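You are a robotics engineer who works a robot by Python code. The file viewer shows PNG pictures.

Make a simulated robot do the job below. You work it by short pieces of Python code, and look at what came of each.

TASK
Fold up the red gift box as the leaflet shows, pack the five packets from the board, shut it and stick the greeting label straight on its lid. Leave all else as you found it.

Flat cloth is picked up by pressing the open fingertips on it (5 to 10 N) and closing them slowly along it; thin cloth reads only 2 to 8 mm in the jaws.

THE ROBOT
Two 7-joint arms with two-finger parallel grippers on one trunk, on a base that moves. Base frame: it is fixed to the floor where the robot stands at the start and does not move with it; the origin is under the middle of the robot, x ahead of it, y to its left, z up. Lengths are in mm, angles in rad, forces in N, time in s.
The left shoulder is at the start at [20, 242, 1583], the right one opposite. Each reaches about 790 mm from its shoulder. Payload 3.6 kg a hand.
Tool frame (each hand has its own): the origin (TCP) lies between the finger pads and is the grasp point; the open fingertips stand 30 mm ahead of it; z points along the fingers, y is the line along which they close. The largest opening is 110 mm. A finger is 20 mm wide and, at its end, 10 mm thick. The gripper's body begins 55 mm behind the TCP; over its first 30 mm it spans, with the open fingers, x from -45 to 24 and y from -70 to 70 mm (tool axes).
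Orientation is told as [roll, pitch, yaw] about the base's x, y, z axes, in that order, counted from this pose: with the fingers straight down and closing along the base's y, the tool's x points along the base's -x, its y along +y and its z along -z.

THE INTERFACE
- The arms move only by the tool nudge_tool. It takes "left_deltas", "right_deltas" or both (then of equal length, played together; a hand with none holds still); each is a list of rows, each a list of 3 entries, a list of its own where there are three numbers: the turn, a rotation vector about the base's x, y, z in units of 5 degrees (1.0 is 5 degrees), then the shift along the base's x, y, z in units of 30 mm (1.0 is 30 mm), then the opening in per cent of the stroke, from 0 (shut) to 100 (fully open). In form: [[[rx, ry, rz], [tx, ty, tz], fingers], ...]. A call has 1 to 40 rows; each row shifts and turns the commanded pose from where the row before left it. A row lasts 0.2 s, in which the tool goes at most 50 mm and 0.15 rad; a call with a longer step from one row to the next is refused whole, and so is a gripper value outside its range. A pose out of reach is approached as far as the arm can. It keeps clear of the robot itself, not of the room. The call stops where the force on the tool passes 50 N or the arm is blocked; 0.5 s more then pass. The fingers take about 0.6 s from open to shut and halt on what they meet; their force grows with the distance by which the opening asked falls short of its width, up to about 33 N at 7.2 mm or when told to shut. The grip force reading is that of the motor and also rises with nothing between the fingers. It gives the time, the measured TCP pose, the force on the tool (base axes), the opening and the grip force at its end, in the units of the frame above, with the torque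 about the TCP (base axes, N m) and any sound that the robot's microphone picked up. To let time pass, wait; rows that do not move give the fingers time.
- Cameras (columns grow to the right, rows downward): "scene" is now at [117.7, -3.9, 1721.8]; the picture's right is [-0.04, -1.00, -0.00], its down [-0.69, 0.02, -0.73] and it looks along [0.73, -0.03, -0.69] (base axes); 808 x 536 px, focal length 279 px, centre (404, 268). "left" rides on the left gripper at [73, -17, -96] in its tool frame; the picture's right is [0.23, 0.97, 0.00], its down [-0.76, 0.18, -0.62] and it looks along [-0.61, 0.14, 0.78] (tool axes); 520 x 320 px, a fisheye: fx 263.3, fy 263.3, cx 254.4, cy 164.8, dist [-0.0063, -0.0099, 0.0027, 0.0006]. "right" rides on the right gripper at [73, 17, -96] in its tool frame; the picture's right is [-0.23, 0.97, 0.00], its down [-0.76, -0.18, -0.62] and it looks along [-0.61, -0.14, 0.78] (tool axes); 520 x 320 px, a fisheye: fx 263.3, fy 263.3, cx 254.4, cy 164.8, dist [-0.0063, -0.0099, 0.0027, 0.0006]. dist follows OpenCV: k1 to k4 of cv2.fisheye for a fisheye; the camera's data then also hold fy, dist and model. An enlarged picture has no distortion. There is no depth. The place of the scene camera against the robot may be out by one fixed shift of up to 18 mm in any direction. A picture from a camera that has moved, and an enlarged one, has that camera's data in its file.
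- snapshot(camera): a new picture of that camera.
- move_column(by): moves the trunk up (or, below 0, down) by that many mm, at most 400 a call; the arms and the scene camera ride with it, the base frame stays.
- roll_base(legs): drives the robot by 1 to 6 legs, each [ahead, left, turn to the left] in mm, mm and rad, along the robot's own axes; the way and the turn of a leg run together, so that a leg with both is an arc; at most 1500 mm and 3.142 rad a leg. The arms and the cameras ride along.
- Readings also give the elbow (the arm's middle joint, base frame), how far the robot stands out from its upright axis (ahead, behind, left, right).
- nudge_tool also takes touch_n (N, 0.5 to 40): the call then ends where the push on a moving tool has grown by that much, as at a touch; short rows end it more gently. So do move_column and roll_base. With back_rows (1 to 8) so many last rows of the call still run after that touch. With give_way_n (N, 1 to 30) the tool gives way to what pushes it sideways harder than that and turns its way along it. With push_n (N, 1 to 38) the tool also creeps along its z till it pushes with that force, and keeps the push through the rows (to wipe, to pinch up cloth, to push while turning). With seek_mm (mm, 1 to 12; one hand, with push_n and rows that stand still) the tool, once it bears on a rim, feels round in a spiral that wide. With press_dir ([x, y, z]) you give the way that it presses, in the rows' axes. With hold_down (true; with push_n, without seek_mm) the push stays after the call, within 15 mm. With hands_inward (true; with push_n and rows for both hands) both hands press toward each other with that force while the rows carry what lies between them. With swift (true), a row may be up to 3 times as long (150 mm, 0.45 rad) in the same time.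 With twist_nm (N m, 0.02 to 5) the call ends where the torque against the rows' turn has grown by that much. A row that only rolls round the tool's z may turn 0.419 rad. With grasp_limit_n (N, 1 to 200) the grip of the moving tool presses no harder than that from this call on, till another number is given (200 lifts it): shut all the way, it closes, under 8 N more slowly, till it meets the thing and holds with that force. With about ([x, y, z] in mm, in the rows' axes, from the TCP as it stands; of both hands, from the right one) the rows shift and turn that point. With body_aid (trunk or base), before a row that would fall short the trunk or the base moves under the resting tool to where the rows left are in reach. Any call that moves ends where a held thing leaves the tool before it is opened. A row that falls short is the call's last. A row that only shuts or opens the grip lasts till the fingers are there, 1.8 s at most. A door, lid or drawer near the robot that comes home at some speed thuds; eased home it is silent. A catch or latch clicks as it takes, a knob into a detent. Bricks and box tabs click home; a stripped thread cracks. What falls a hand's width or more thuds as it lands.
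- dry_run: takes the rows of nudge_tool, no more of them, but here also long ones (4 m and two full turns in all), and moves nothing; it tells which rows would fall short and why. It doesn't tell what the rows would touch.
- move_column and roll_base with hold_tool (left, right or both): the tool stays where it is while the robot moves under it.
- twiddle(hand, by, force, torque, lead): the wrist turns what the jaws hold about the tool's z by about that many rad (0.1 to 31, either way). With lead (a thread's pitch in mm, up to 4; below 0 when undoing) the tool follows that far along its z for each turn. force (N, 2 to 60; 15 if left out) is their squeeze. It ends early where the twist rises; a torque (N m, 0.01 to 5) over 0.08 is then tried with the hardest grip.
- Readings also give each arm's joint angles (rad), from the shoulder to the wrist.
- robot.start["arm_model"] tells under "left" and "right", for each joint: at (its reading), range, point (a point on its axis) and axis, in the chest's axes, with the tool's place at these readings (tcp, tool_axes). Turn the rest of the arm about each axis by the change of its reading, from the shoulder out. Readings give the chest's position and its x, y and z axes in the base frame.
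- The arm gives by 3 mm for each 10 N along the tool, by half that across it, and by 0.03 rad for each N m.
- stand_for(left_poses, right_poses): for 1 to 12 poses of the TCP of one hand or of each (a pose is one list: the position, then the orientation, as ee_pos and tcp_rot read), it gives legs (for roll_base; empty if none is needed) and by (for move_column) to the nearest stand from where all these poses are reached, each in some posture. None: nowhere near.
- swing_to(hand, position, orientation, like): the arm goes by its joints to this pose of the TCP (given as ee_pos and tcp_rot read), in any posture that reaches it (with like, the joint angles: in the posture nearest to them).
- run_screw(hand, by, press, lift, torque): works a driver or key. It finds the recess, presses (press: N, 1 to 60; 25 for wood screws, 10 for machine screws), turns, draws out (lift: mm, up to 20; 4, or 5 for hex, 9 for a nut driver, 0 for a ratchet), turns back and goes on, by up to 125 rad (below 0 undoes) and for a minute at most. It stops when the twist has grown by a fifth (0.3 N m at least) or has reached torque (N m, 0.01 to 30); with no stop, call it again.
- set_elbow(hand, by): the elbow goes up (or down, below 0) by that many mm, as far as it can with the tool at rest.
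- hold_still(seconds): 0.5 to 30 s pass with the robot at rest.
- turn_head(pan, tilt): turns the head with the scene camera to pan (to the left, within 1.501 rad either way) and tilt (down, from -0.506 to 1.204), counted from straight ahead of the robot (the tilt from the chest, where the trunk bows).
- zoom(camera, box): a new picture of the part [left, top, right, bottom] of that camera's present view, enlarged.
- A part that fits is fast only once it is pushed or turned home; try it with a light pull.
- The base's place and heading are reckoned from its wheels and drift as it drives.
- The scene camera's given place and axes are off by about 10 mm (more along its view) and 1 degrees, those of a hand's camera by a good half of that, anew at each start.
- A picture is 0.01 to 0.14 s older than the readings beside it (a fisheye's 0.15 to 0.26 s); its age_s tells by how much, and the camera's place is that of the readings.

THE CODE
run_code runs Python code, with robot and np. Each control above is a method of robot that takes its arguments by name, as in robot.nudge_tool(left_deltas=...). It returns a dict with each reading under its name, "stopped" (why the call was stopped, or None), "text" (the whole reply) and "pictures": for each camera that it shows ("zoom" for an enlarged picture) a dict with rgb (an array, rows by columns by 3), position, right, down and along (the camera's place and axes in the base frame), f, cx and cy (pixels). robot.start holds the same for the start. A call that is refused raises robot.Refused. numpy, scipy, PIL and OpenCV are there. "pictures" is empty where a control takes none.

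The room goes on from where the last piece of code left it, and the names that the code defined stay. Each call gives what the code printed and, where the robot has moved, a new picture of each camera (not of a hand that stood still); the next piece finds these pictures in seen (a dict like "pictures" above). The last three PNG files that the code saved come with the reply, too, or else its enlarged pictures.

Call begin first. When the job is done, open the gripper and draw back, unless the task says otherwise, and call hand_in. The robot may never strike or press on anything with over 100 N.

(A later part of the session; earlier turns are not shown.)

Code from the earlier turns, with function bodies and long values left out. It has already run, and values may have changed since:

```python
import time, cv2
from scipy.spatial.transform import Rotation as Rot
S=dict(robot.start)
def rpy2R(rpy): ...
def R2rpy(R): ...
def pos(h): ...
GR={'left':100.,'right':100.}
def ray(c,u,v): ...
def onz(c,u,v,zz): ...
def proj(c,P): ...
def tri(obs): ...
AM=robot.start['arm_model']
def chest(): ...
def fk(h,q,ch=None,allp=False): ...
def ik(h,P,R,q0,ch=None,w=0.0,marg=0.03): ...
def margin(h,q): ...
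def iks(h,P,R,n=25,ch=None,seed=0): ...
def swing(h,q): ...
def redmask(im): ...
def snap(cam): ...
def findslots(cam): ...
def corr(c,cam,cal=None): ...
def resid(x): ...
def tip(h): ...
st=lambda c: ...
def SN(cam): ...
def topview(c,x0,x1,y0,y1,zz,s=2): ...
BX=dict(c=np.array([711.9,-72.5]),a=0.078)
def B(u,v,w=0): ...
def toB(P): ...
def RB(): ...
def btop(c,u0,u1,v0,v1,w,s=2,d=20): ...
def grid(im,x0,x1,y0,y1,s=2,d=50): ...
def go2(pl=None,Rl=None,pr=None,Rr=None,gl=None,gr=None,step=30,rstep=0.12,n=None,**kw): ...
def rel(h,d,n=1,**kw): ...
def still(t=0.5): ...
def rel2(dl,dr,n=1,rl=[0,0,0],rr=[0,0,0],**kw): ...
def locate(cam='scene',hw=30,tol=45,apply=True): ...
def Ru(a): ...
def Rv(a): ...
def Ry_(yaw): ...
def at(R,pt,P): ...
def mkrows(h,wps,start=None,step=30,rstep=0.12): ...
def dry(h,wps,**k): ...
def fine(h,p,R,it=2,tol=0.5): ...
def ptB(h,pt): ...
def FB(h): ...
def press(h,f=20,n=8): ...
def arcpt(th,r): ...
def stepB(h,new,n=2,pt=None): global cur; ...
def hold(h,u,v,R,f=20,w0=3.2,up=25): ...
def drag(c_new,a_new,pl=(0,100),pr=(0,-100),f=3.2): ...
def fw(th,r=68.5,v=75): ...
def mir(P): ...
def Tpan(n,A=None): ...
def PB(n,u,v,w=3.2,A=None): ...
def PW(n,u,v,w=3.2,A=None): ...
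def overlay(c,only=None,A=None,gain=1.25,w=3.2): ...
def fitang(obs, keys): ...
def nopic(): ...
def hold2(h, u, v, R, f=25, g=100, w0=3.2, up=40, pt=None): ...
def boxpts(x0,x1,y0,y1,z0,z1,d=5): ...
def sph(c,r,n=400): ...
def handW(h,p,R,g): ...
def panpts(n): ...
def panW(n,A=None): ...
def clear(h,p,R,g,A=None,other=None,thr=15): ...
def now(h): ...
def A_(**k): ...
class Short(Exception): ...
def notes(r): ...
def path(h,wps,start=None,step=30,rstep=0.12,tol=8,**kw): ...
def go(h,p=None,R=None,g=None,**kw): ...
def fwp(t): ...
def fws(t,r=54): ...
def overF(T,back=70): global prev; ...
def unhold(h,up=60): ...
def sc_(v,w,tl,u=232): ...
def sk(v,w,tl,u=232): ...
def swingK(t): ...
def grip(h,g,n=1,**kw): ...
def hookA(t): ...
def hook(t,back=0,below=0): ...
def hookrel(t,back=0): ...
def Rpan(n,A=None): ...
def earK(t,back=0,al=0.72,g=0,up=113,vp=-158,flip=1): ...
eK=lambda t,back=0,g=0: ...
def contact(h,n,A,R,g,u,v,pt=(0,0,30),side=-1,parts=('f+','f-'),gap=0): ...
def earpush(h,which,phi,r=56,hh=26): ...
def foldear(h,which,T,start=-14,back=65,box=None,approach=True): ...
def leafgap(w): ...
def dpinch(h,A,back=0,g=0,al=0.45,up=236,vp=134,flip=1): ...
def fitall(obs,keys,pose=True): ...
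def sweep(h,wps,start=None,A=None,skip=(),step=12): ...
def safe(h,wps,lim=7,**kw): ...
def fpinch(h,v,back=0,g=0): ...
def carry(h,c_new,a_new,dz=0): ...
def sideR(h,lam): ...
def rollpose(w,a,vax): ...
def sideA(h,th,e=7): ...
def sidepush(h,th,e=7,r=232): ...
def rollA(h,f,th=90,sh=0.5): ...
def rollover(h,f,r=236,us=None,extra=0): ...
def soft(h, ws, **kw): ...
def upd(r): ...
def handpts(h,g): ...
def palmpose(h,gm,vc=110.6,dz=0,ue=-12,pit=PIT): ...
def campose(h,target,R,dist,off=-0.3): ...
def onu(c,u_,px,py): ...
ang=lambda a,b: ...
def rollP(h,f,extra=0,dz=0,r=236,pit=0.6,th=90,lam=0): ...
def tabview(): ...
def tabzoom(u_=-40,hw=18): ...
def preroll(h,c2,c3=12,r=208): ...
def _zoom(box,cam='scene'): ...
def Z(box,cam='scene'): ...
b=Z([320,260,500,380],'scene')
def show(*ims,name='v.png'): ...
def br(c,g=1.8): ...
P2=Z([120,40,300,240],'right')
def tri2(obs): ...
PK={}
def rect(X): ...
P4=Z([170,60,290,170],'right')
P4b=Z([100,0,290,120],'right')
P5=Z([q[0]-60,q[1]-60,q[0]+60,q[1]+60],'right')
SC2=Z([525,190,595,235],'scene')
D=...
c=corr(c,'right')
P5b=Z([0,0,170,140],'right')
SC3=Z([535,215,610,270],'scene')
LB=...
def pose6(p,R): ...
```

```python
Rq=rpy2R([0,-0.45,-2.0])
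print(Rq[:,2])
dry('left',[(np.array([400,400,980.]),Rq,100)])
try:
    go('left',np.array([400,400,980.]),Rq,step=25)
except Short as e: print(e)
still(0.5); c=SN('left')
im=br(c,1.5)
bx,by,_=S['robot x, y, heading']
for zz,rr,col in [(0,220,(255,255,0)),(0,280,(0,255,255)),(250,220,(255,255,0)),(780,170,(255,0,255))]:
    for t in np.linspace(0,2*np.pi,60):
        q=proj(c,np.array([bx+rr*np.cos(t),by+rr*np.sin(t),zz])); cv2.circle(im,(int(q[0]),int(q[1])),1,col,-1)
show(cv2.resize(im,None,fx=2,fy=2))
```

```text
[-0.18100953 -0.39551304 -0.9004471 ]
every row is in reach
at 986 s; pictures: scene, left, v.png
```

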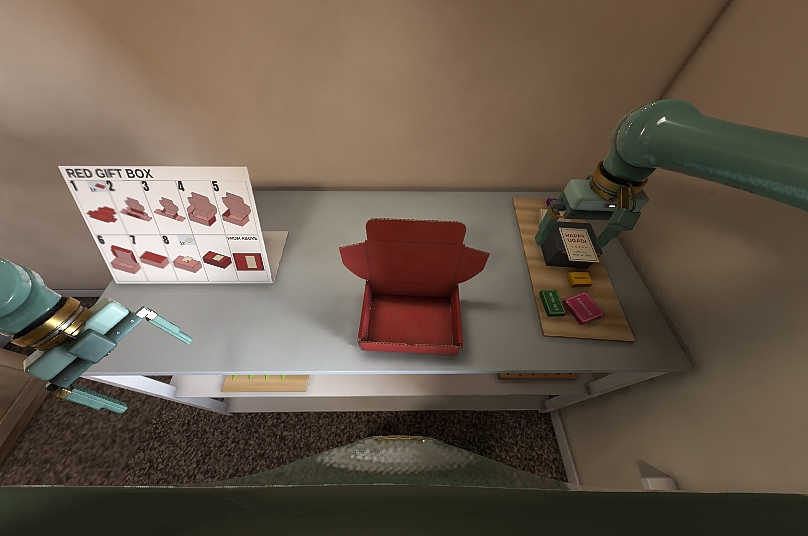

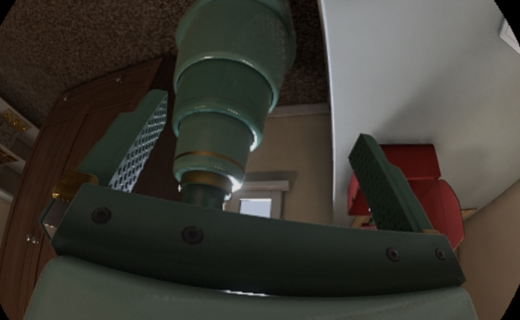

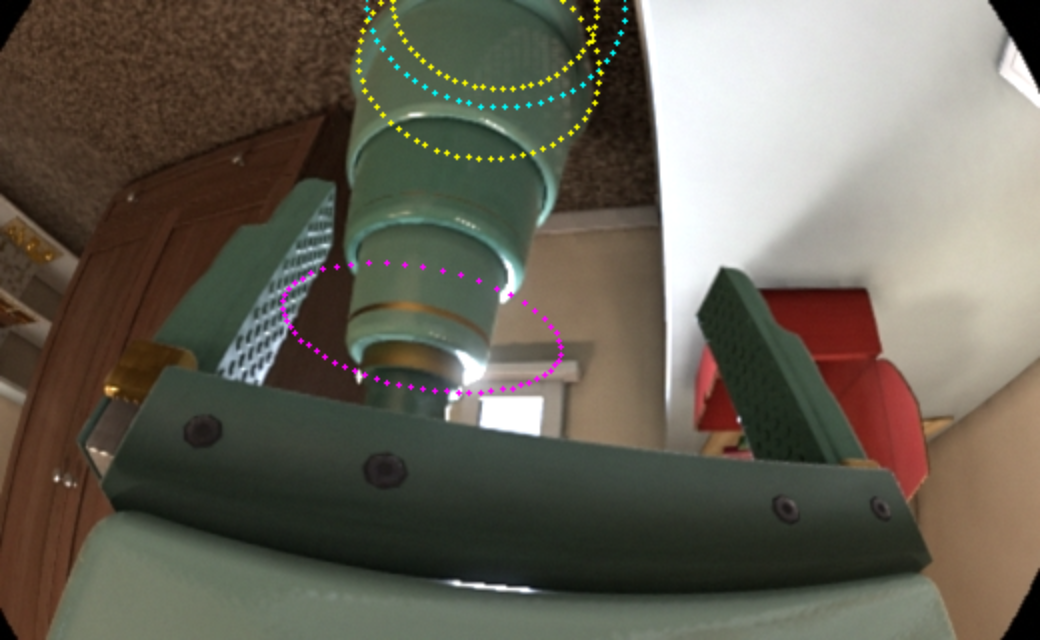

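```python
LF=Z([95,228,275,288],'scene'); LF2=Z([195,232,275,286],'scene')
Rq=rpy2R([0,0.1,-2.0])
try:
    go('left',np.array([380,400,980.]),Rq,step=25)
except Short as e: print(e)
still(0.5); c=Z([120,0,360,200],'left')
im=br(c,1.7)
bx,by,_=S['robot x, y, heading']
for zz,rr,col in [(100,220,(255,255,0)),(100,280,(0,255,255))]:
    for t in np.linspace(0,2*np.pi,60):
        q=proj(c,np.array([bx+rr*np.cos(t),by+rr*np.sin(t),zz])); cv2.circle(im,(int(q[0]),int(q[1])),1,col,-1)
show(im,br(LF2,1.1))
show(br(LF,1.1),name='w.png')
```

```text
at 987 s; pictures: scene, left, v.png, w.png
```

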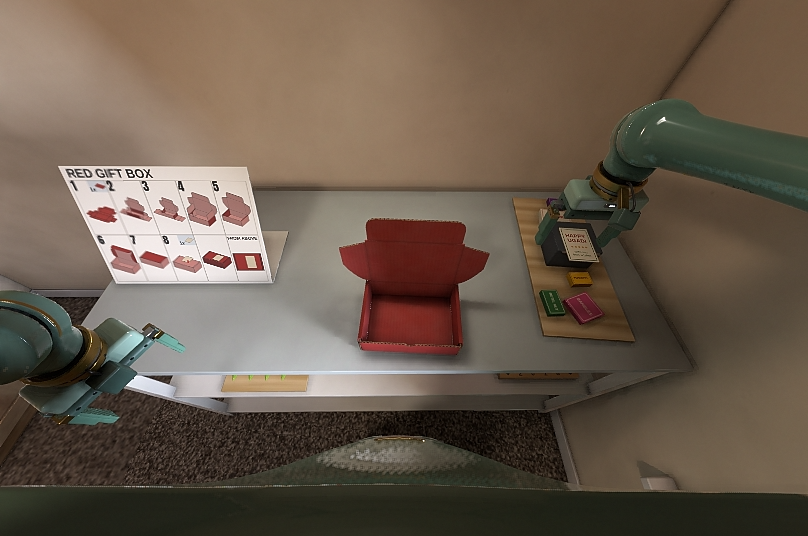

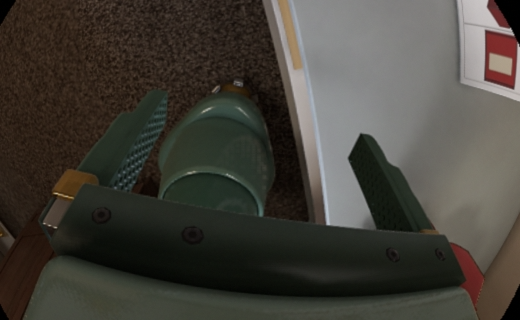

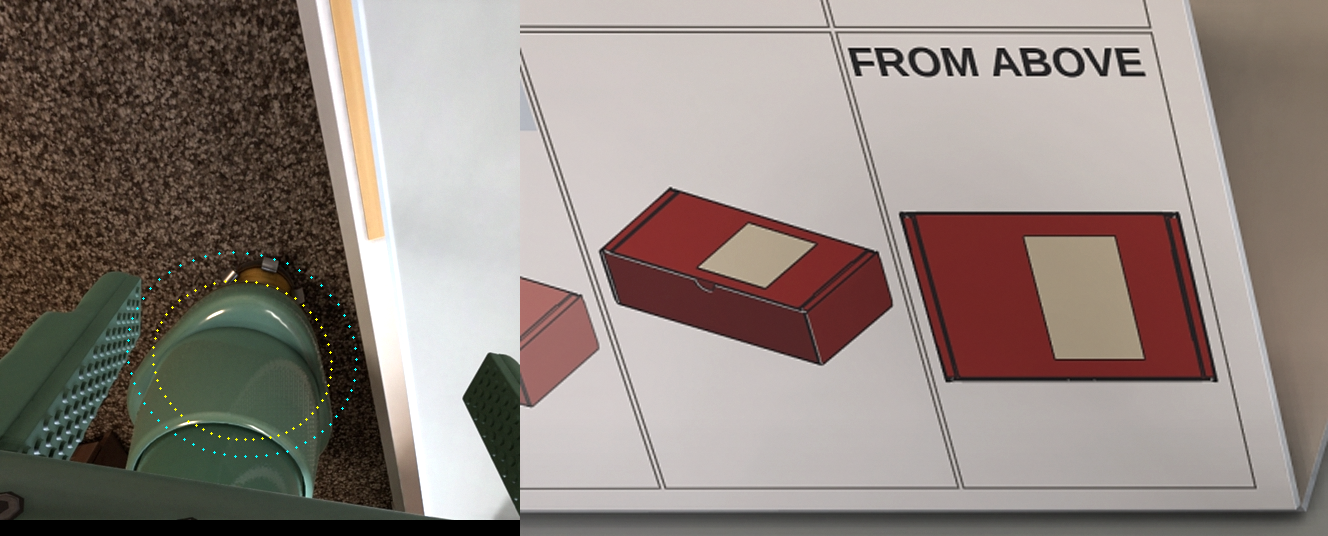

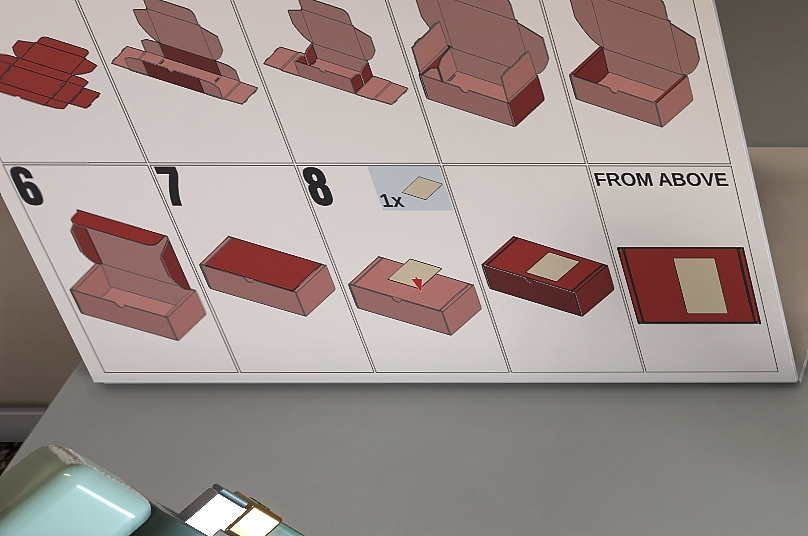

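```python
H=cv2.getPerspectiveTransform(np.float32([[380,212],[661,212],[698,381],[426,381]]),np.float32([[77.8,115.3],[77.8,-115.3],[-77.8,-115.3],[-77.8,115.3]]))
L=cv2.perspectiveTransform(np.float32([[[504,236],[596,236],[625,359],[535,359]]]),H)[0]; print(L.round(1),L.mean(0))
def chest_at(bx,by,th,z):
    off=np.interp(z,[1025,1175,1325,1400],[95,56,20,0]); pit=np.interp(z,[1025,1175,1325,1400],[0.27,0.16,0.053,0])
    Rz=Rot.from_rotvec([0,0,th]).as_matrix()
    return np.array([bx,by,z])+Rz@[off,0,0], Rz@Rot.from_rotvec([0,pit,0]).as_matrix()
q0=np.array(S['right_joint angles'])
for st in [(215,-200,0.05,1100),(215,-200,0.3,1100),(215,-200,0.5,1100),(215,-200,0.5,1175),(215,-200,0.5,1030)]:
    ch=chest_at(*st); out=[]
    for pit in [0.2,0.35,0.5]:
        for P in [[950,-478,820],[1016,-501,820]]:
            q,ep,er=ik('right',np.array(P,float),rpy2R([0,-pit,-0.1]),q0,ch,w=0.01); out.append(f'{ep:.0f}/{q[3]:.2f}')
    print(st,out)
```

```text
[[ 56.3  18.5]
 [ 56.3 -57.4]
 [-57.  -57.7]
 [-57.   18.2]] [ -0.32547188 -19.608135  ]
(215, -200, 0.05, 1100) ['0/0.43', '37/0.19', '0/0.83', '23/0.20', '0/1.04', '9/0.20']
(215, -200, 0.3, 1100) ['0/1.06', '7/0.20', '0/1.24', '0/0.61', '0/1.39', '0/0.89']
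(215, -200, 0.5, 1100) ['0/1.27', '0/0.66', '0/1.42', '0/0.95', '0/1.55', '0/1.13']
(215, -200, 0.5, 1175) ['0/1.04', '8/0.20', '0/1.21', '0/0.56', '0/1.34', '0/0.84']
(215, -200, 0.5, 1030) ['0/1.40', '0/0.89', '0/1.55', '0/1.12', '0/1.67', '0/1.29']
at 987 s; pictures: none, as the robot has not moved
```

```python
BZ=789.5
def Rz_(a): return Rot.from_rotvec([0,0,a]).as_matrix()
OB={'stand':(np.array([821,-471.5,827.5]),Rz_(-0.026),np.array([55,59,38.5])),'label':(np.array([791.3,-471.3,865.5]),Rz_(-0.026),np.array([57,38,1.0])),'plate':(np.array([763,-470.5,864]),Rz_(-0.026),np.array([6,51,2]))}
for n,k in PK.items():
    k['h']=k['c'][2]-BZ; OB[n]=(np.r_[k['c'][:2],BZ+k['h']/2],Rz_(k['yaw']),np.array([k['lx']/2,k['ly']/2,k['h']/2]))
def sdf(P,o):
    d=np.abs((P-o[0])@o[1])-o[2]; return np.linalg.norm(np.maximum(d,0),axis=1)+np.minimum(d.max(1),0)
def obsweep(h,wps,skip=(),held=None,start=None,step=8):
    p0,Ra,g0=now(h) if start is None else start; worst=(99,'')
    for i,w in enumerate(wps):
        rv=Rot.from_matrix(w[1]@Ra.T).as_rotvec(); n=max(1,int(max(np.linalg.norm(w[0]-p0)/step,np.linalg.norm(rv)/0.06))); g=w[2]
        for s in np.linspace(0,1,n+1)[1:]:
            p=p0+(w[0]-p0)*s; R=Rot.from_rotvec(rv*s).as_matrix()@Ra; H=handW(h,p,R,g)
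            if held is not None: H['held']=held@R.T+p
            for k,v in H.items():
                for nn,o in OB.items():
                    if nn in skip: continue
                    d=sdf(v,o).min()
                    if d<worst[0]: worst=(round(float(d),1),f'{k}/{nn} wp{i} s={s:.2f}')
        p0,Ra,g0=np.array(w[0],float),w[1],g
    return worst
def safe2(h,wps,skip=(),held=None,lim=5,**kw):
    wps=[(np.array(w[0],float),w[1],w[2] if len(w)>2 else GR[h]) for w in wps]
    wv=obsweep(h,wps,skip,held)
    if wv[0]<lim: raise Short(f'clearance {wv}')
    return safe(h,wps,lim=lim,**kw)
def drawob(im,c,names,col=(255,255,0)):
    for n in names:
        o=OB[n]; C=[o[0]+o[1]@(o[2]*[sx,sy,1]) for sx,sy in [(1,1),(1,-1),(-1,-1),(-1,1)]]
        for a,b in zip(C,C[1:]+C[:1]):
            for s in np.linspace(0,1,16):
                q=proj(c,a+(b-a)*s)
                if abs(q).max()<3000: cv2.circle(im,(int(round(q[0])),int(round(q[1]))),1,col,-1)
    return im
go('left',np.array([400,380,1000.]),rpy2R([0,0,-0.6]),g=40,step=25)
r=upd(robot.move_column(by=-60)); print(r['stopped'],pos('left'),pos('right'),S['chest position'])
k=PK['betel']; Rg=rpy2R([0,0,k['yaw']+np.pi/2])
safe2('right',[(np.r_[k['c'][:2],930],Rg,85),(np.r_[k['c'][:2],860],Rg,85)],step=25); still(0.5)
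c=SN('right'); print(S['right_joint angles'],S['right_elbow'])
show(cv2.resize(drawob(br(c,1.5),c,['betel','bangles','turmeric']),None,fx=2,fy=2))
```

```text
None [400.8 380.6 942. ] [ 659.6 -330.3  990.9] [195.8, -21.2, 1264.9]
[0.99, 0.974, -1.276, 1.436, 1.681, -1.499, -0.714] [397.5, -497.9, 1147.9]
at 996 s; pictures: scene, right, left, v.png
```

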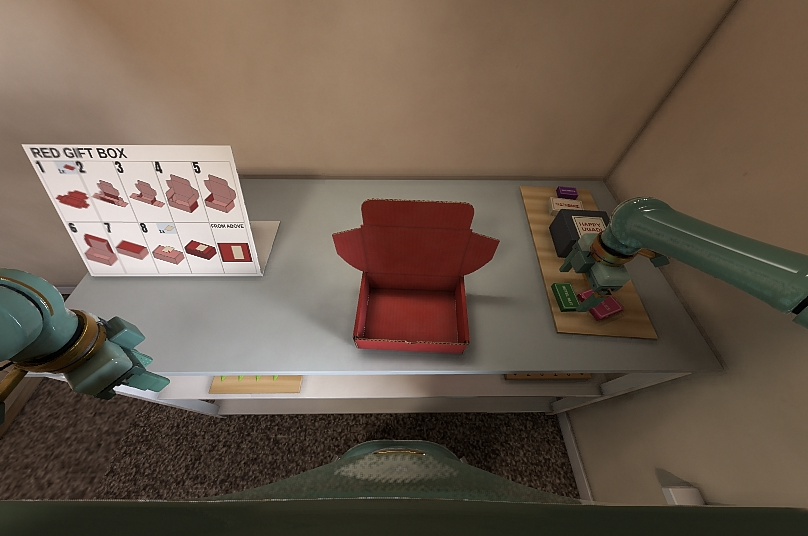

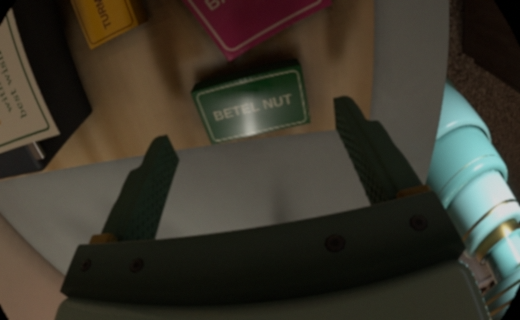

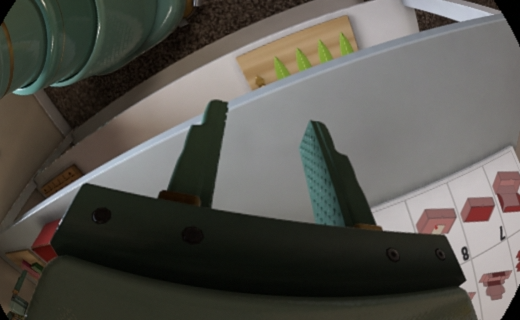

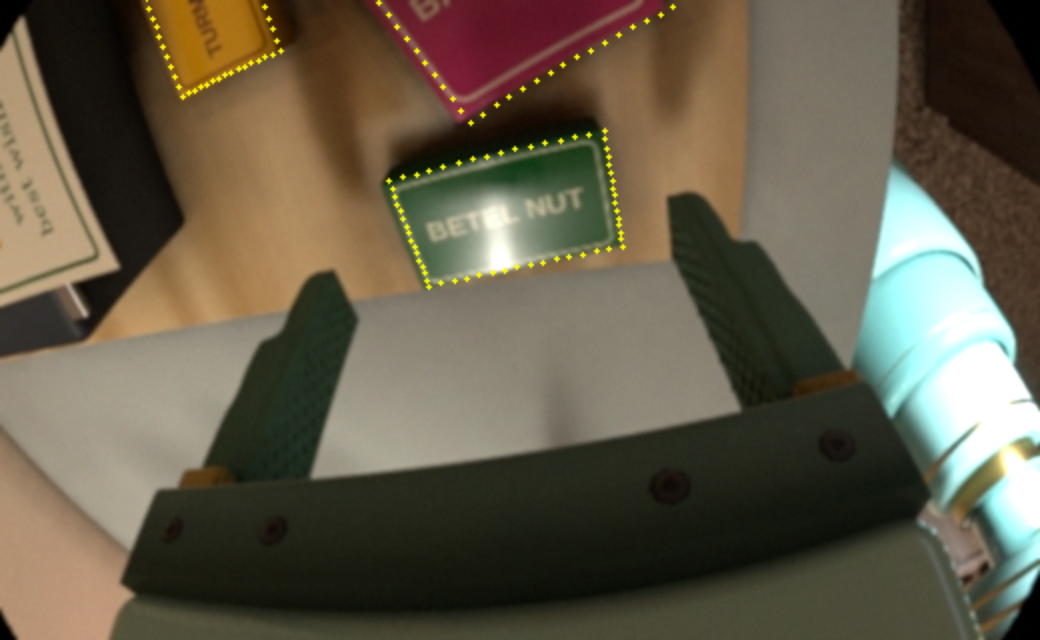

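```python
c0=k['c'][:2]+[0.7,-0.7]
safe2('right',[(np.r_[c0,828],Rg,80)],skip=('betel',),step=12)
r=rel('right',[0,0,-12],8,touch_n=2.5); print(pos('right'),FB('right'))
zt=pos('right')[2]-30; print('board top',zt)
go('right',np.r_[c0,zt+32],Rg)
r=grip('right',0,6,grasp_limit_n=15); print(S['right_opening'],S['right_grip_force'],pos('right'),FB('right'))
HZ=pos('right')[2]-zt
go('right',pos('right')+[0,0,40],step=10); still(0.5); print(S['right_opening'],FB('right'))
```

```text
STOP stopped in row 8 (right hand): the force on the tool changed by as much as was asked; the 
[ 648.3 -394.8  819.8] [ 0.3 -0.   0.5]
board top 789.8
69.3 12.6 [ 646.8 -395.7  821.4] [-1.1  0.3  1.5]
69.3 [ 0.3 -0.1 -1.7]
at 1004 s; pictures: scene, right
```

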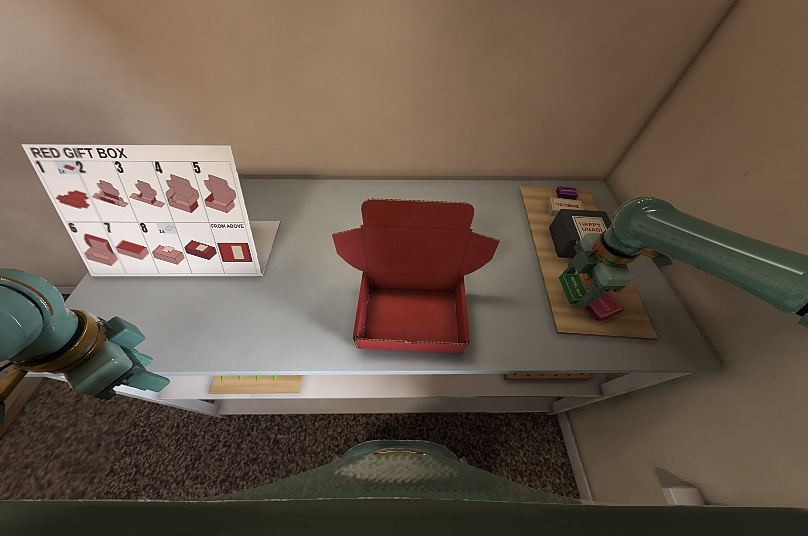

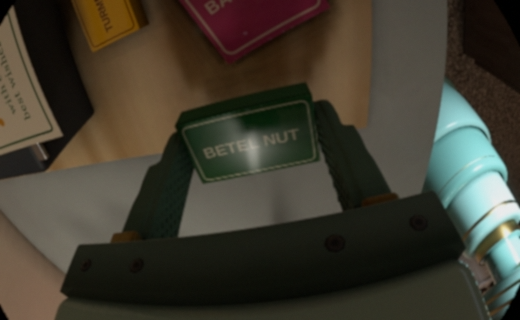

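```python
def place(n,u,v,R,hz,via=(),open_by=5,off=np.zeros(3),back=None):
    # hz: TCP height over the packet's underside
    g=GR['right']; tgt=B(u,v,3.1+hz)+off
    safe2('right',list(via)+[(tgt+[0,0,100],R,g),(tgt+[0,0,8],R,g)],skip=(n,),lim=3,step=22)
    still(0.4); e=tgt-pos('right'); print('above',toB(pos('right')).round(1))
    go('right',tgt+[0,0,4],R)
    r=rel('right',[0,0,-8],6,touch_n=2.0); print('down',toB(pos('right')).round(1),FB('right'))
    w=S['right_opening']
    grip('right',min(100,(w+open_by)/1.1),4); print('open',S['right_opening'],FB('right'))
    go('right',pos('right')+[0,0,30],step=8,tol=10)
    go('right',pos('right')+[0,0,70],step=20,tol=10)
    k=PK[n]; OB.pop(n,None)
place('betel',-38,-45,Ry_(0),HZ,via=[(np.array([620,-350,930.]),Rg,0),(np.array([560,-220,925.]),Ry_(0.6),0)])
OB['betel']=(B(-38,-45,3.1+7.5),RB(),np.array([21,35,7.5]))
c=SN('right'); b=Z([340,260,490,365],'scene')
show(drawob(br(c,1.5),c,['betel']),drawob(br(b,1.3),b,['betel']))
```

```text
Traceback (most recent call last):
  File "code170", line 13, in <module>
    place('betel',-38,-45,Ry_(0),HZ,via=[(np.array([620,-350,930.]),Rg,0),(np.array([560,-220,925.]),Ry_(0.6),0)])
    ~~~~~^^^^^^^^^^^^^^^^^^^^^^^^^^^^^^^^^^^^^^^^^^^^^^^^^^^^^^^^^^^^^^^^^^^^^^^^^^^^^^^^^^^^^^^^^^^^^^^^^^^^^^^^^
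  File "code170", line 5, in place
    still(0.4); e=tgt-pos('right'); print('above',toB(pos('right')).round(1))
    ~~~~~^^^^^
  File "code27", line 16, in still
    def still(t=0.5): return upd(robot.hold_still(seconds=t))
                                 ~~~~~~~~~~~~~~~~^^^^^^^^^^^
Refused: 0.4 is not a number from 0.5 to 30
at 1009 s; pictures: scene, right
```

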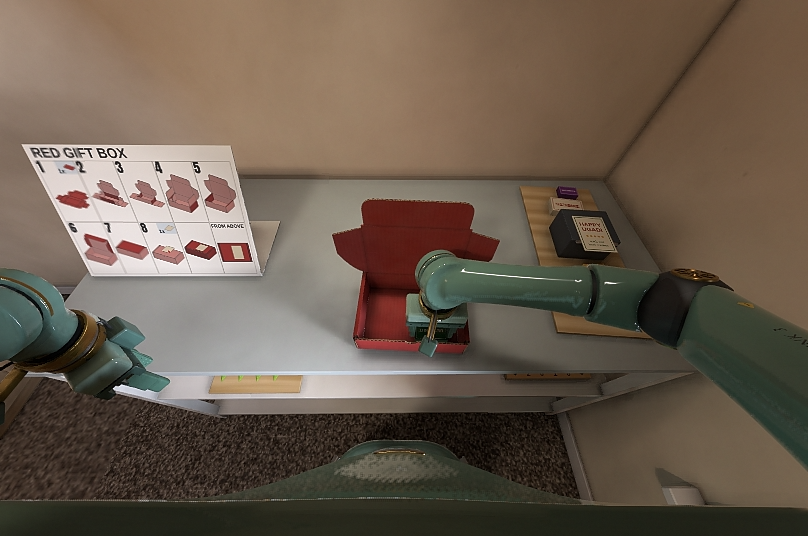

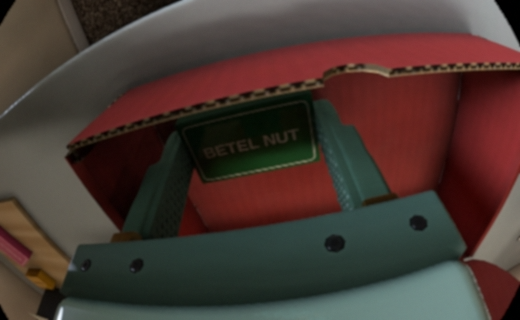

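```python
def setdown(tgt,R,open_by=5):
    still(0.5); print('above',toB(pos('right')).round(1))
    go('right',tgt+[0,0,4],R)
    r=rel('right',[0,0,-8],6,touch_n=2.0); print('down',toB(pos('right')).round(1),FB('right'))
    w=S['right_opening']
    grip('right',min(100,(w+open_by)/1.1),4); print('open',S['right_opening'],FB('right'))
    go('right',pos('right')+[0,0,30],step=8,tol=10)
    go('right',pos('right')+[0,0,70],step=20,tol=10)
def place(n,u,v,R,hz,via=(),open_by=5,off=np.zeros(3)):
    g=GR['right']; tgt=B(u,v,3.1+hz)+off; gw=S['right_opening']/1.1
    wps=list(via)+[(tgt+[0,0,100],R,g),(tgt+[0,0,8],R,g)]
    chk=[(np.array(w[0],float),w[1],gw+4) for w in wps]
    a,b=obsweep('right',chk,(n,)),sweep('right',chk); print(a,b)
    if min(a[0],b[0])<2: raise Short('clearance')
    path('right',wps,step=22)
    setdown(tgt,R,open_by); OB.pop(n,None)
setdown(B(-38,-45,3.1+HZ),Ry_(0))
OB['betel']=(B(-38,-45,3.1+7.5),RB(),np.array([21,35,7.5]))
c=SN('right')
show(cv2.resize(drawob(overlay(c,['F','PL','PR','K'],None,1.5),c,['betel']),None,fx=2,fy=2))
```

```text
above [-37.8 -43.7  43.6]
STOP stopped in row 4 (right hand): the force on the tool changed by as much as was asked; the 
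down [-39.1 -45.7  35.8] [-0.8  0.2  1.1]
open 74.4 [ 0.6  0.2 -1.6]
at 1015 s; pictures: scene, right, v.png
```

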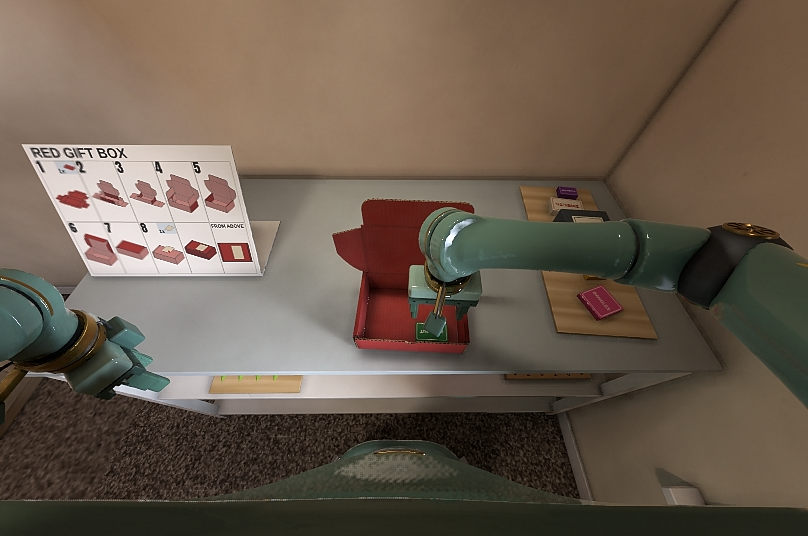

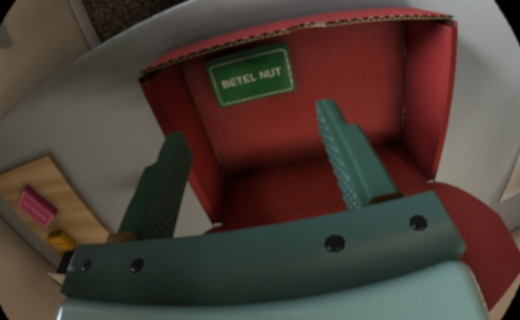

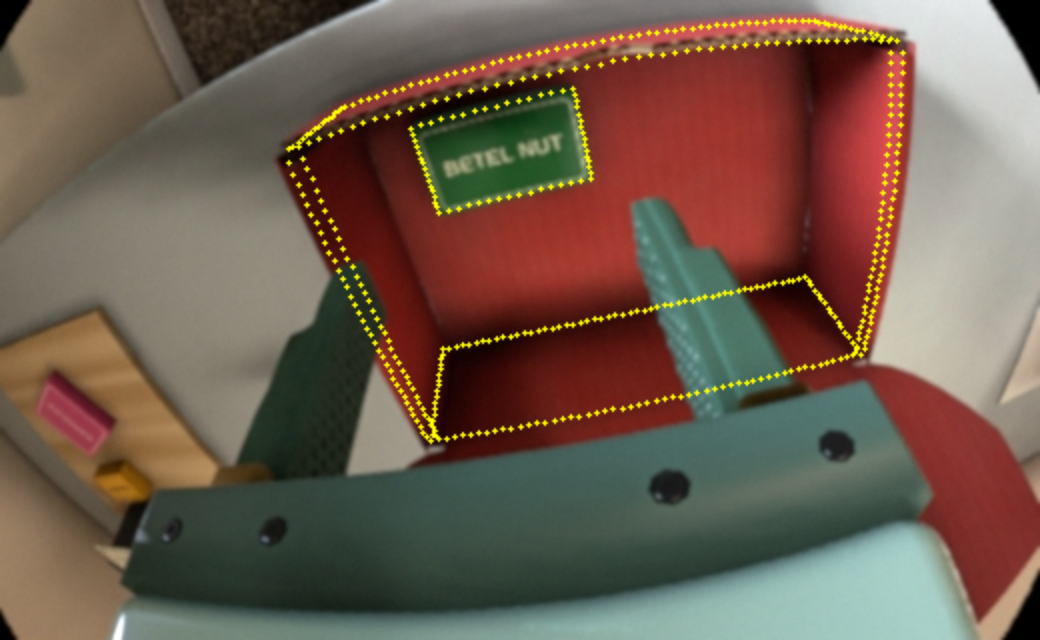

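```python
BZ=789.8
def pick(n,R,gopen,tipz=2.0,dx=0,via=(),look=True):
    k=PK[n]; low=(handpts('right',50)['f+']@R.T)[:,2].min()   # lowest finger point below the TCP
    tip=R@np.array([0,0,22.]); p=np.r_[k['c'][:2]+Rz_(k['yaw'])[:2,0]*dx-tip[:2],BZ+tipz-low]
    safe2('right',list(via)+[(p-R[:,2]*20+[0,0,70],R,gopen),(p+[0,0,28],R,gopen)],step=25,lim=3); still(0.5)
    c=SN('right'); im=drawob(br(c,1.5),c,[n])
    return p,im
def grab(n,p,R,gopen,lift=50):
    safe2('right',[(p+[0,0,4],R,gopen)],step=10,lim=2,skip=(n,))
    go('right',p,R,step=2,touch_n=3); still(0.5)
    print('at',(pos('right')-p).round(1),FB('right'))
    r=grip('right',0,7,grasp_limit_n=15); print(S['right_opening'],S['right_grip_force'],FB('right'))
    p1=pos('right').copy(); hz=p1[2]-BZ
    go('right',p1+[0,0,lift],R,step=10); print(S['right_opening'],FB('right'))
    return hz,p1
Rg=rpy2R([0,0,PK['bangles']['yaw']])
p,im=pick('bangles',Rg,80,via=[(np.array([570,-250,930.]),Ry_(0.2),80)])
show(cv2.resize(im,None,fx=2,fy=2)); print(S['right_joint angles'],S['right_elbow'])
```

```text
[0.977, 1.068, -1.309, 1.311, 1.73, -1.374, 0.26] [375.8, -517.8, 1162.4]
at 1020 s; pictures: scene, right, v.png
```

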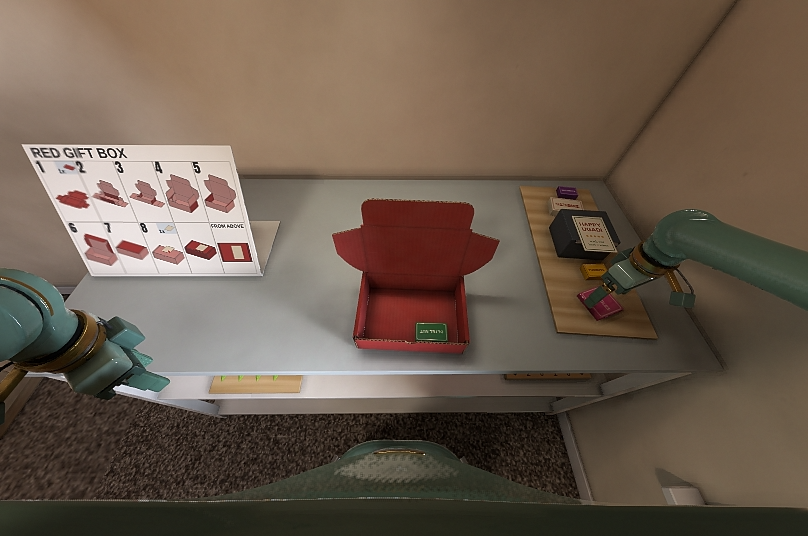

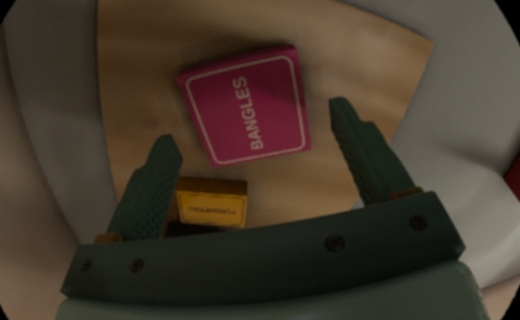

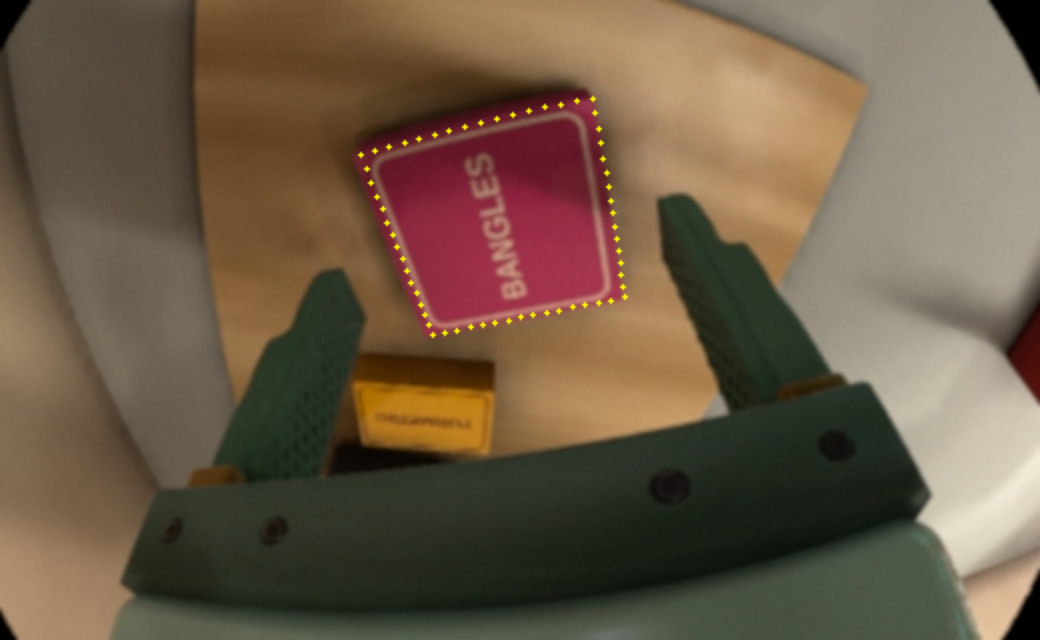

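```python
hz,p1=grab('bangles',p+[0,-1,0],Rg,80)
assert S['right_opening']>60
place('bangles',-24,46,Ry_(0),hz,via=[(np.array([610,-420,925.]),Rg,0),(np.array([560,-220,925.]),Ry_(0.1),0)])
OB['bangles']=(B(-24,46,3.1+7.7),RB(),np.array([34.5,34.5,7.7]))
c=SN('right')
show(cv2.resize(drawob(overlay(c,['F','PL','PR','K'],None,1.5),c,['betel','bangles']),None,fx=2,fy=2))
```

```text
at [-0.5 -0.3 -1.2] [0.4 0.5 0.4]
69.4 12.8 [-0.8 -0.1  0.8]
69.4 [ 0.5 -0.4 -1.4]
(8.6, 'f-/betel wp3 s=1.00') (np.float64(6.4), 'f+/PL s=1.00')
above [-23.6  44.4  44. ]
STOP stopped in row 4 (right hand): the force on the tool changed by as much as was asked; the 
down [-23.1  47.4  36.1] [-0.1 -0.5 -0.7]
open 74.2 [-0.1  0.7  0.2]
at 1039 s; pictures: scene, right, v.png
```

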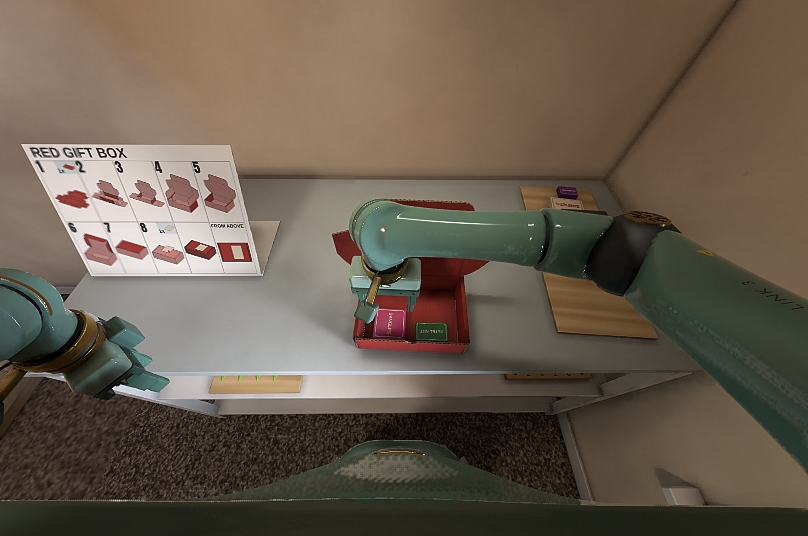

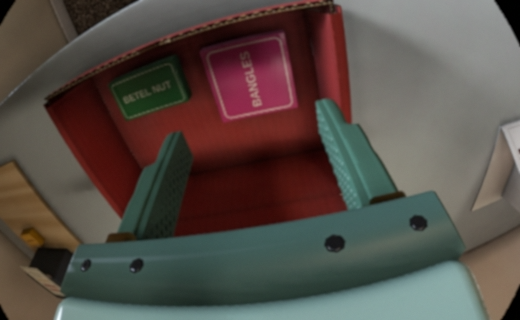

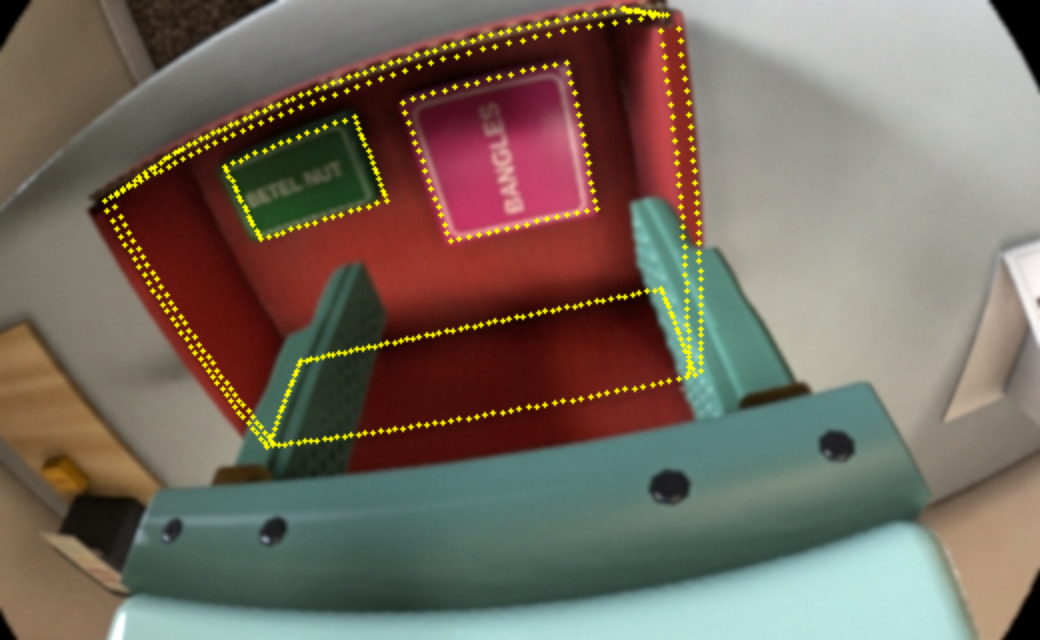

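```python
k=PK['turmeric']; Rg=rpy2R([0,-0.35,k['yaw']])
low=(handpts('right',50)['f+']@Rg.T)[:,2].min(); tip=Rg@np.array([0,0,20.])
p=np.r_[k['c'][:2]-tip[:2]+[-1,0],BZ+2.5-low]; print(p)
wps=[(np.array([570,-250,930.]),Ry_(0.1),68),(p-Rg[:,2]*100+[-10,0,0],Rg,68),(p-Rg[:,2]*30,Rg,68)]
print(obsweep('right',wps+[(p,Rg,68)],skip=('turmeric',)))
safe2('right',wps,step=25,lim=3); still(0.5)
c=SN('right'); show(cv2.resize(drawob(br(c,1.6),c,['turmeric','label']),None,fx=2,fy=2))
```

```text
[ 712.95443244 -487.61059272  824.73644745]
(22.3, 'body/label wp3 s=1.00')
at 1045 s; pictures: scene, right, v.png
```

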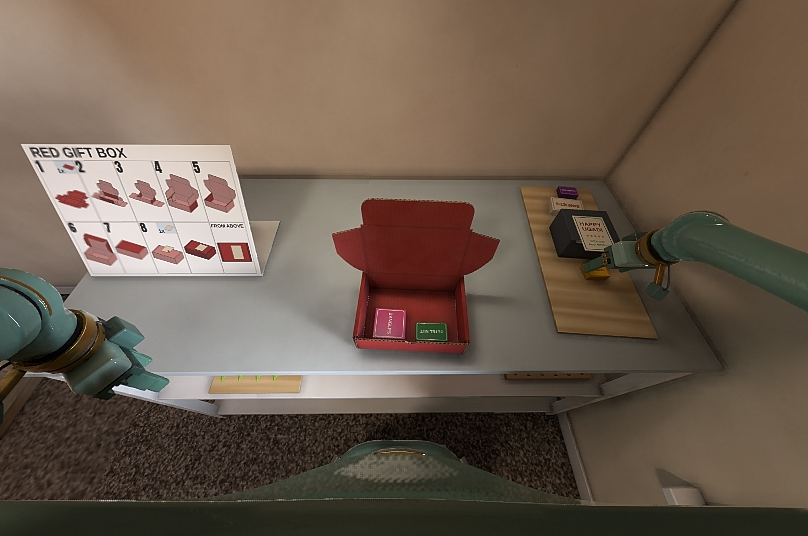

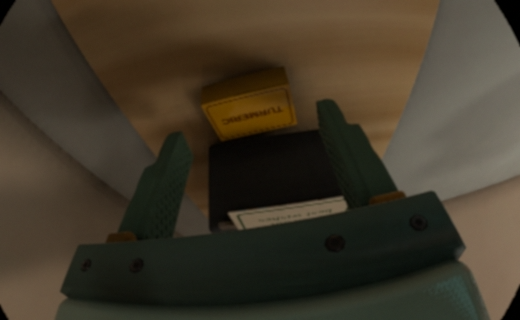

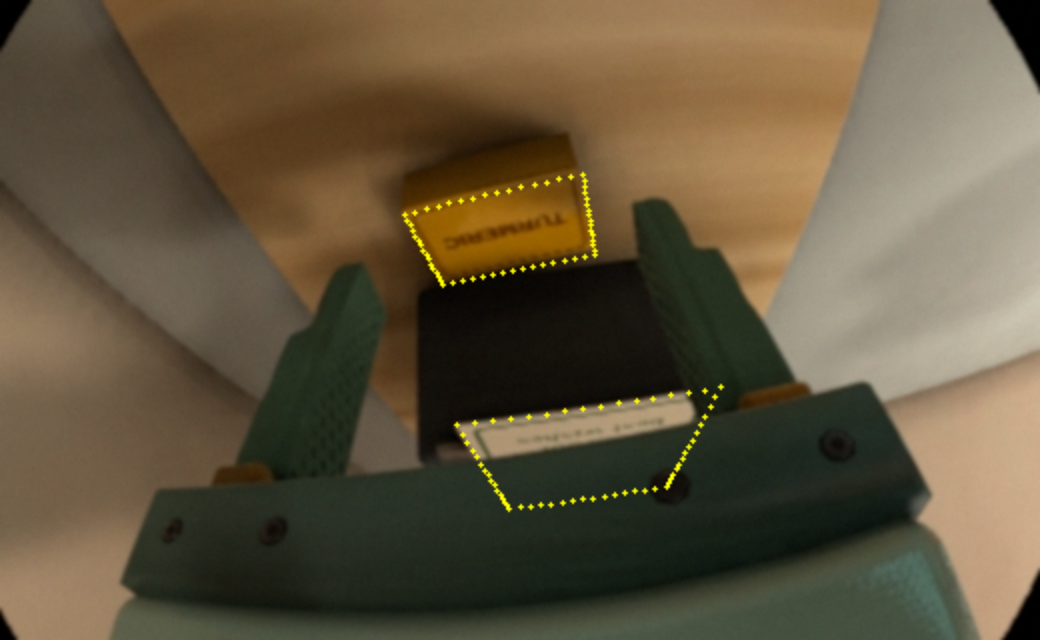

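```python
hz,p1=grab('turmeric',p+[0,-0.5,0],Rg,68,lift=12)
assert S['right_opening']>45
off=Rz_(-k['yaw'])@np.r_[p1[:2]-k['c'][:2],0]; off[1]=0; print(off,hz)
go('right',pos('right')+[-50,0,10],Rg,step=15)
Rp=Rz_(BX['a']-k['yaw'])@Rg
place('turmeric',7,-54,Rp,hz,via=[(np.array([630,-440,930.]),Rg,0),(np.array([580,-220,935.]),Rp,0)],off=RB()@off)
OB['turmeric']=(B(7,-54,3.1+10.5),RB(),np.array([19,27.5,10.5]))
c=SN('right')
show(cv2.resize(drawob(overlay(c,['F','PL','PR','K'],None,1.5),c,['betel','bangles','turmeric']),None,fx=2,fy=2))
```

```text
at [ 0.   0.3 -1.2] [-0.3  0.1  0.6]
53.4 15.6 [-0.3 -0.6  0.5]
53.4 [-0.7 -0.2 -0.6]
[-8.0343255  0.         0.       ] 33.30000000000007
(11.5, 'f+/betel wp3 s=1.00') (np.float64(5.7), 'f-/PR s=1.00')
above [  0.1 -52.8  45.3]
STOP stopped in row 4 (right hand): the force on the tool changed by as much as was asked; the 
down [ -1.6 -53.5  37.9] [-0.5 -0.3  0.7]
open 57.9 [ 0.6 -0.3  0.8]
at 1064 s; pictures: scene, right, v.png
```

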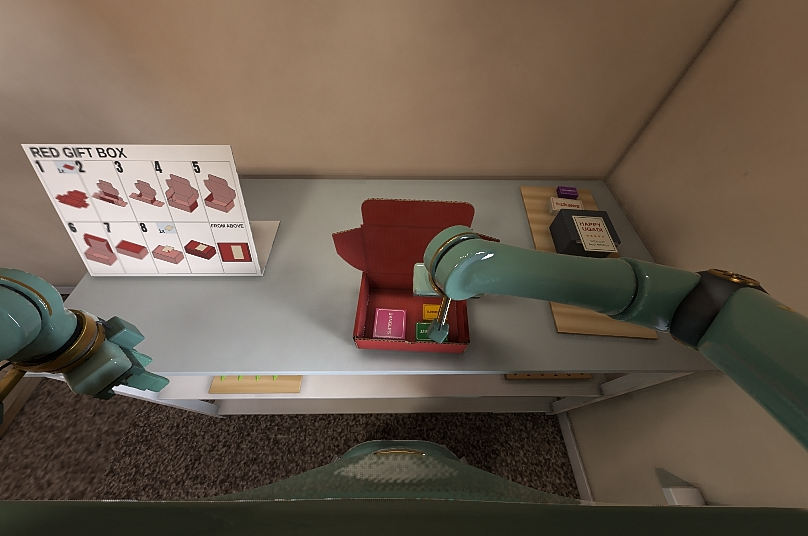

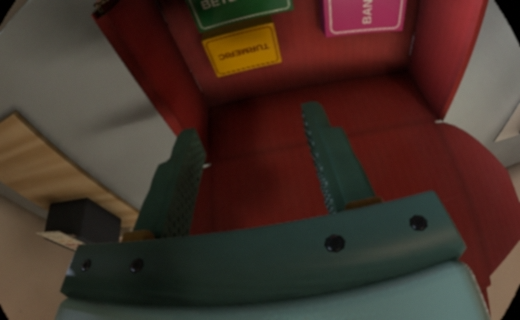

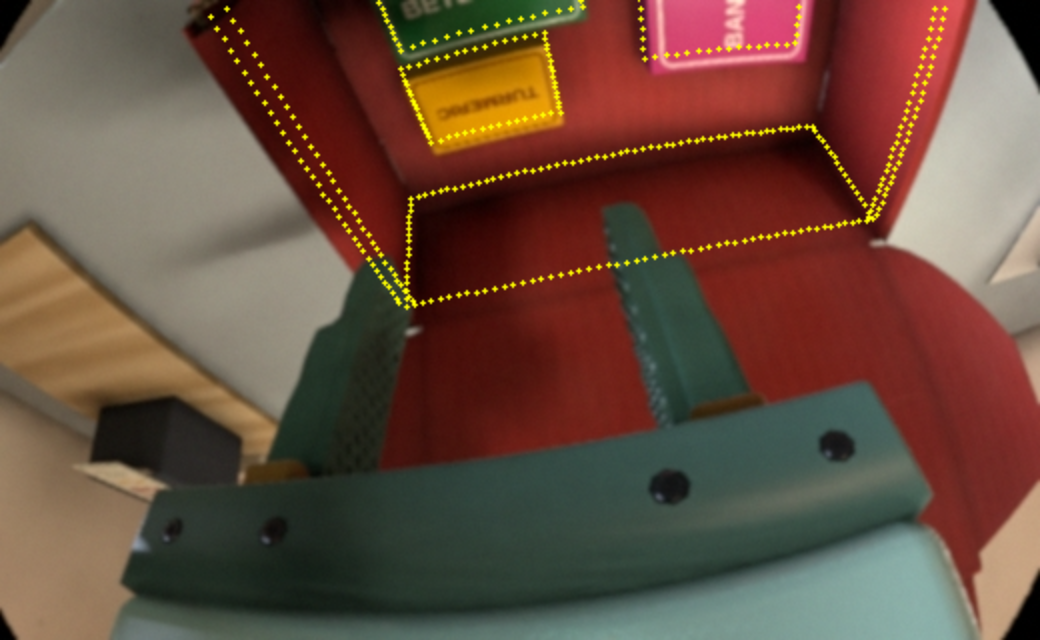

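```python
still(0.5); c=SN('right'); im1=drawob(overlay(c,['F','PL','PR','K'],None,1.5),c,['betel','bangles','turmeric'])
safe2('right',[(np.array([570,-200,960.]),Rp,60),(np.array([600,-330,1090.]),rpy2R([0,-0.35,-0.3]),60)],step=25)
go('left',np.array([400,380,1040.]),step=25)
print(S['right_joint angles'],S['right_elbow'],S['stands out'])
def drive(x,y,th,**kw):
    bx,by,t0=S['robot x, y, heading']; dt=th-t0; tm=(th+t0)/2; d=Rz_(-tm)[:2,:2]@[x-bx,y-by]/np.sinc(dt/2/np.pi)
    r=upd(robot.roll_base(legs=[[float(d[0]),float(d[1]),float(dt)]],**kw)); print(r['stopped'],S['robot x, y, heading'],pos('right'),pos('left'),S['right_elbow']); notes(r); return r
drive(210,-195,0.4)
show(im1)
```

```text
[1.293, 1.222, -1.134, 2.239, 1.841, -1.983, 1.95] [365.3, -542.0, 1225.2] [455.0, 321.0, 616.0, 596.0]
None [210.4, -195.5, 0.41] [ 726.9 -326.  1089.5] [ 282.5  262.8 1040.7] [585.3, -607.0, 1224.8]
at 1071 s; pictures: scene, right, left, v.png
```

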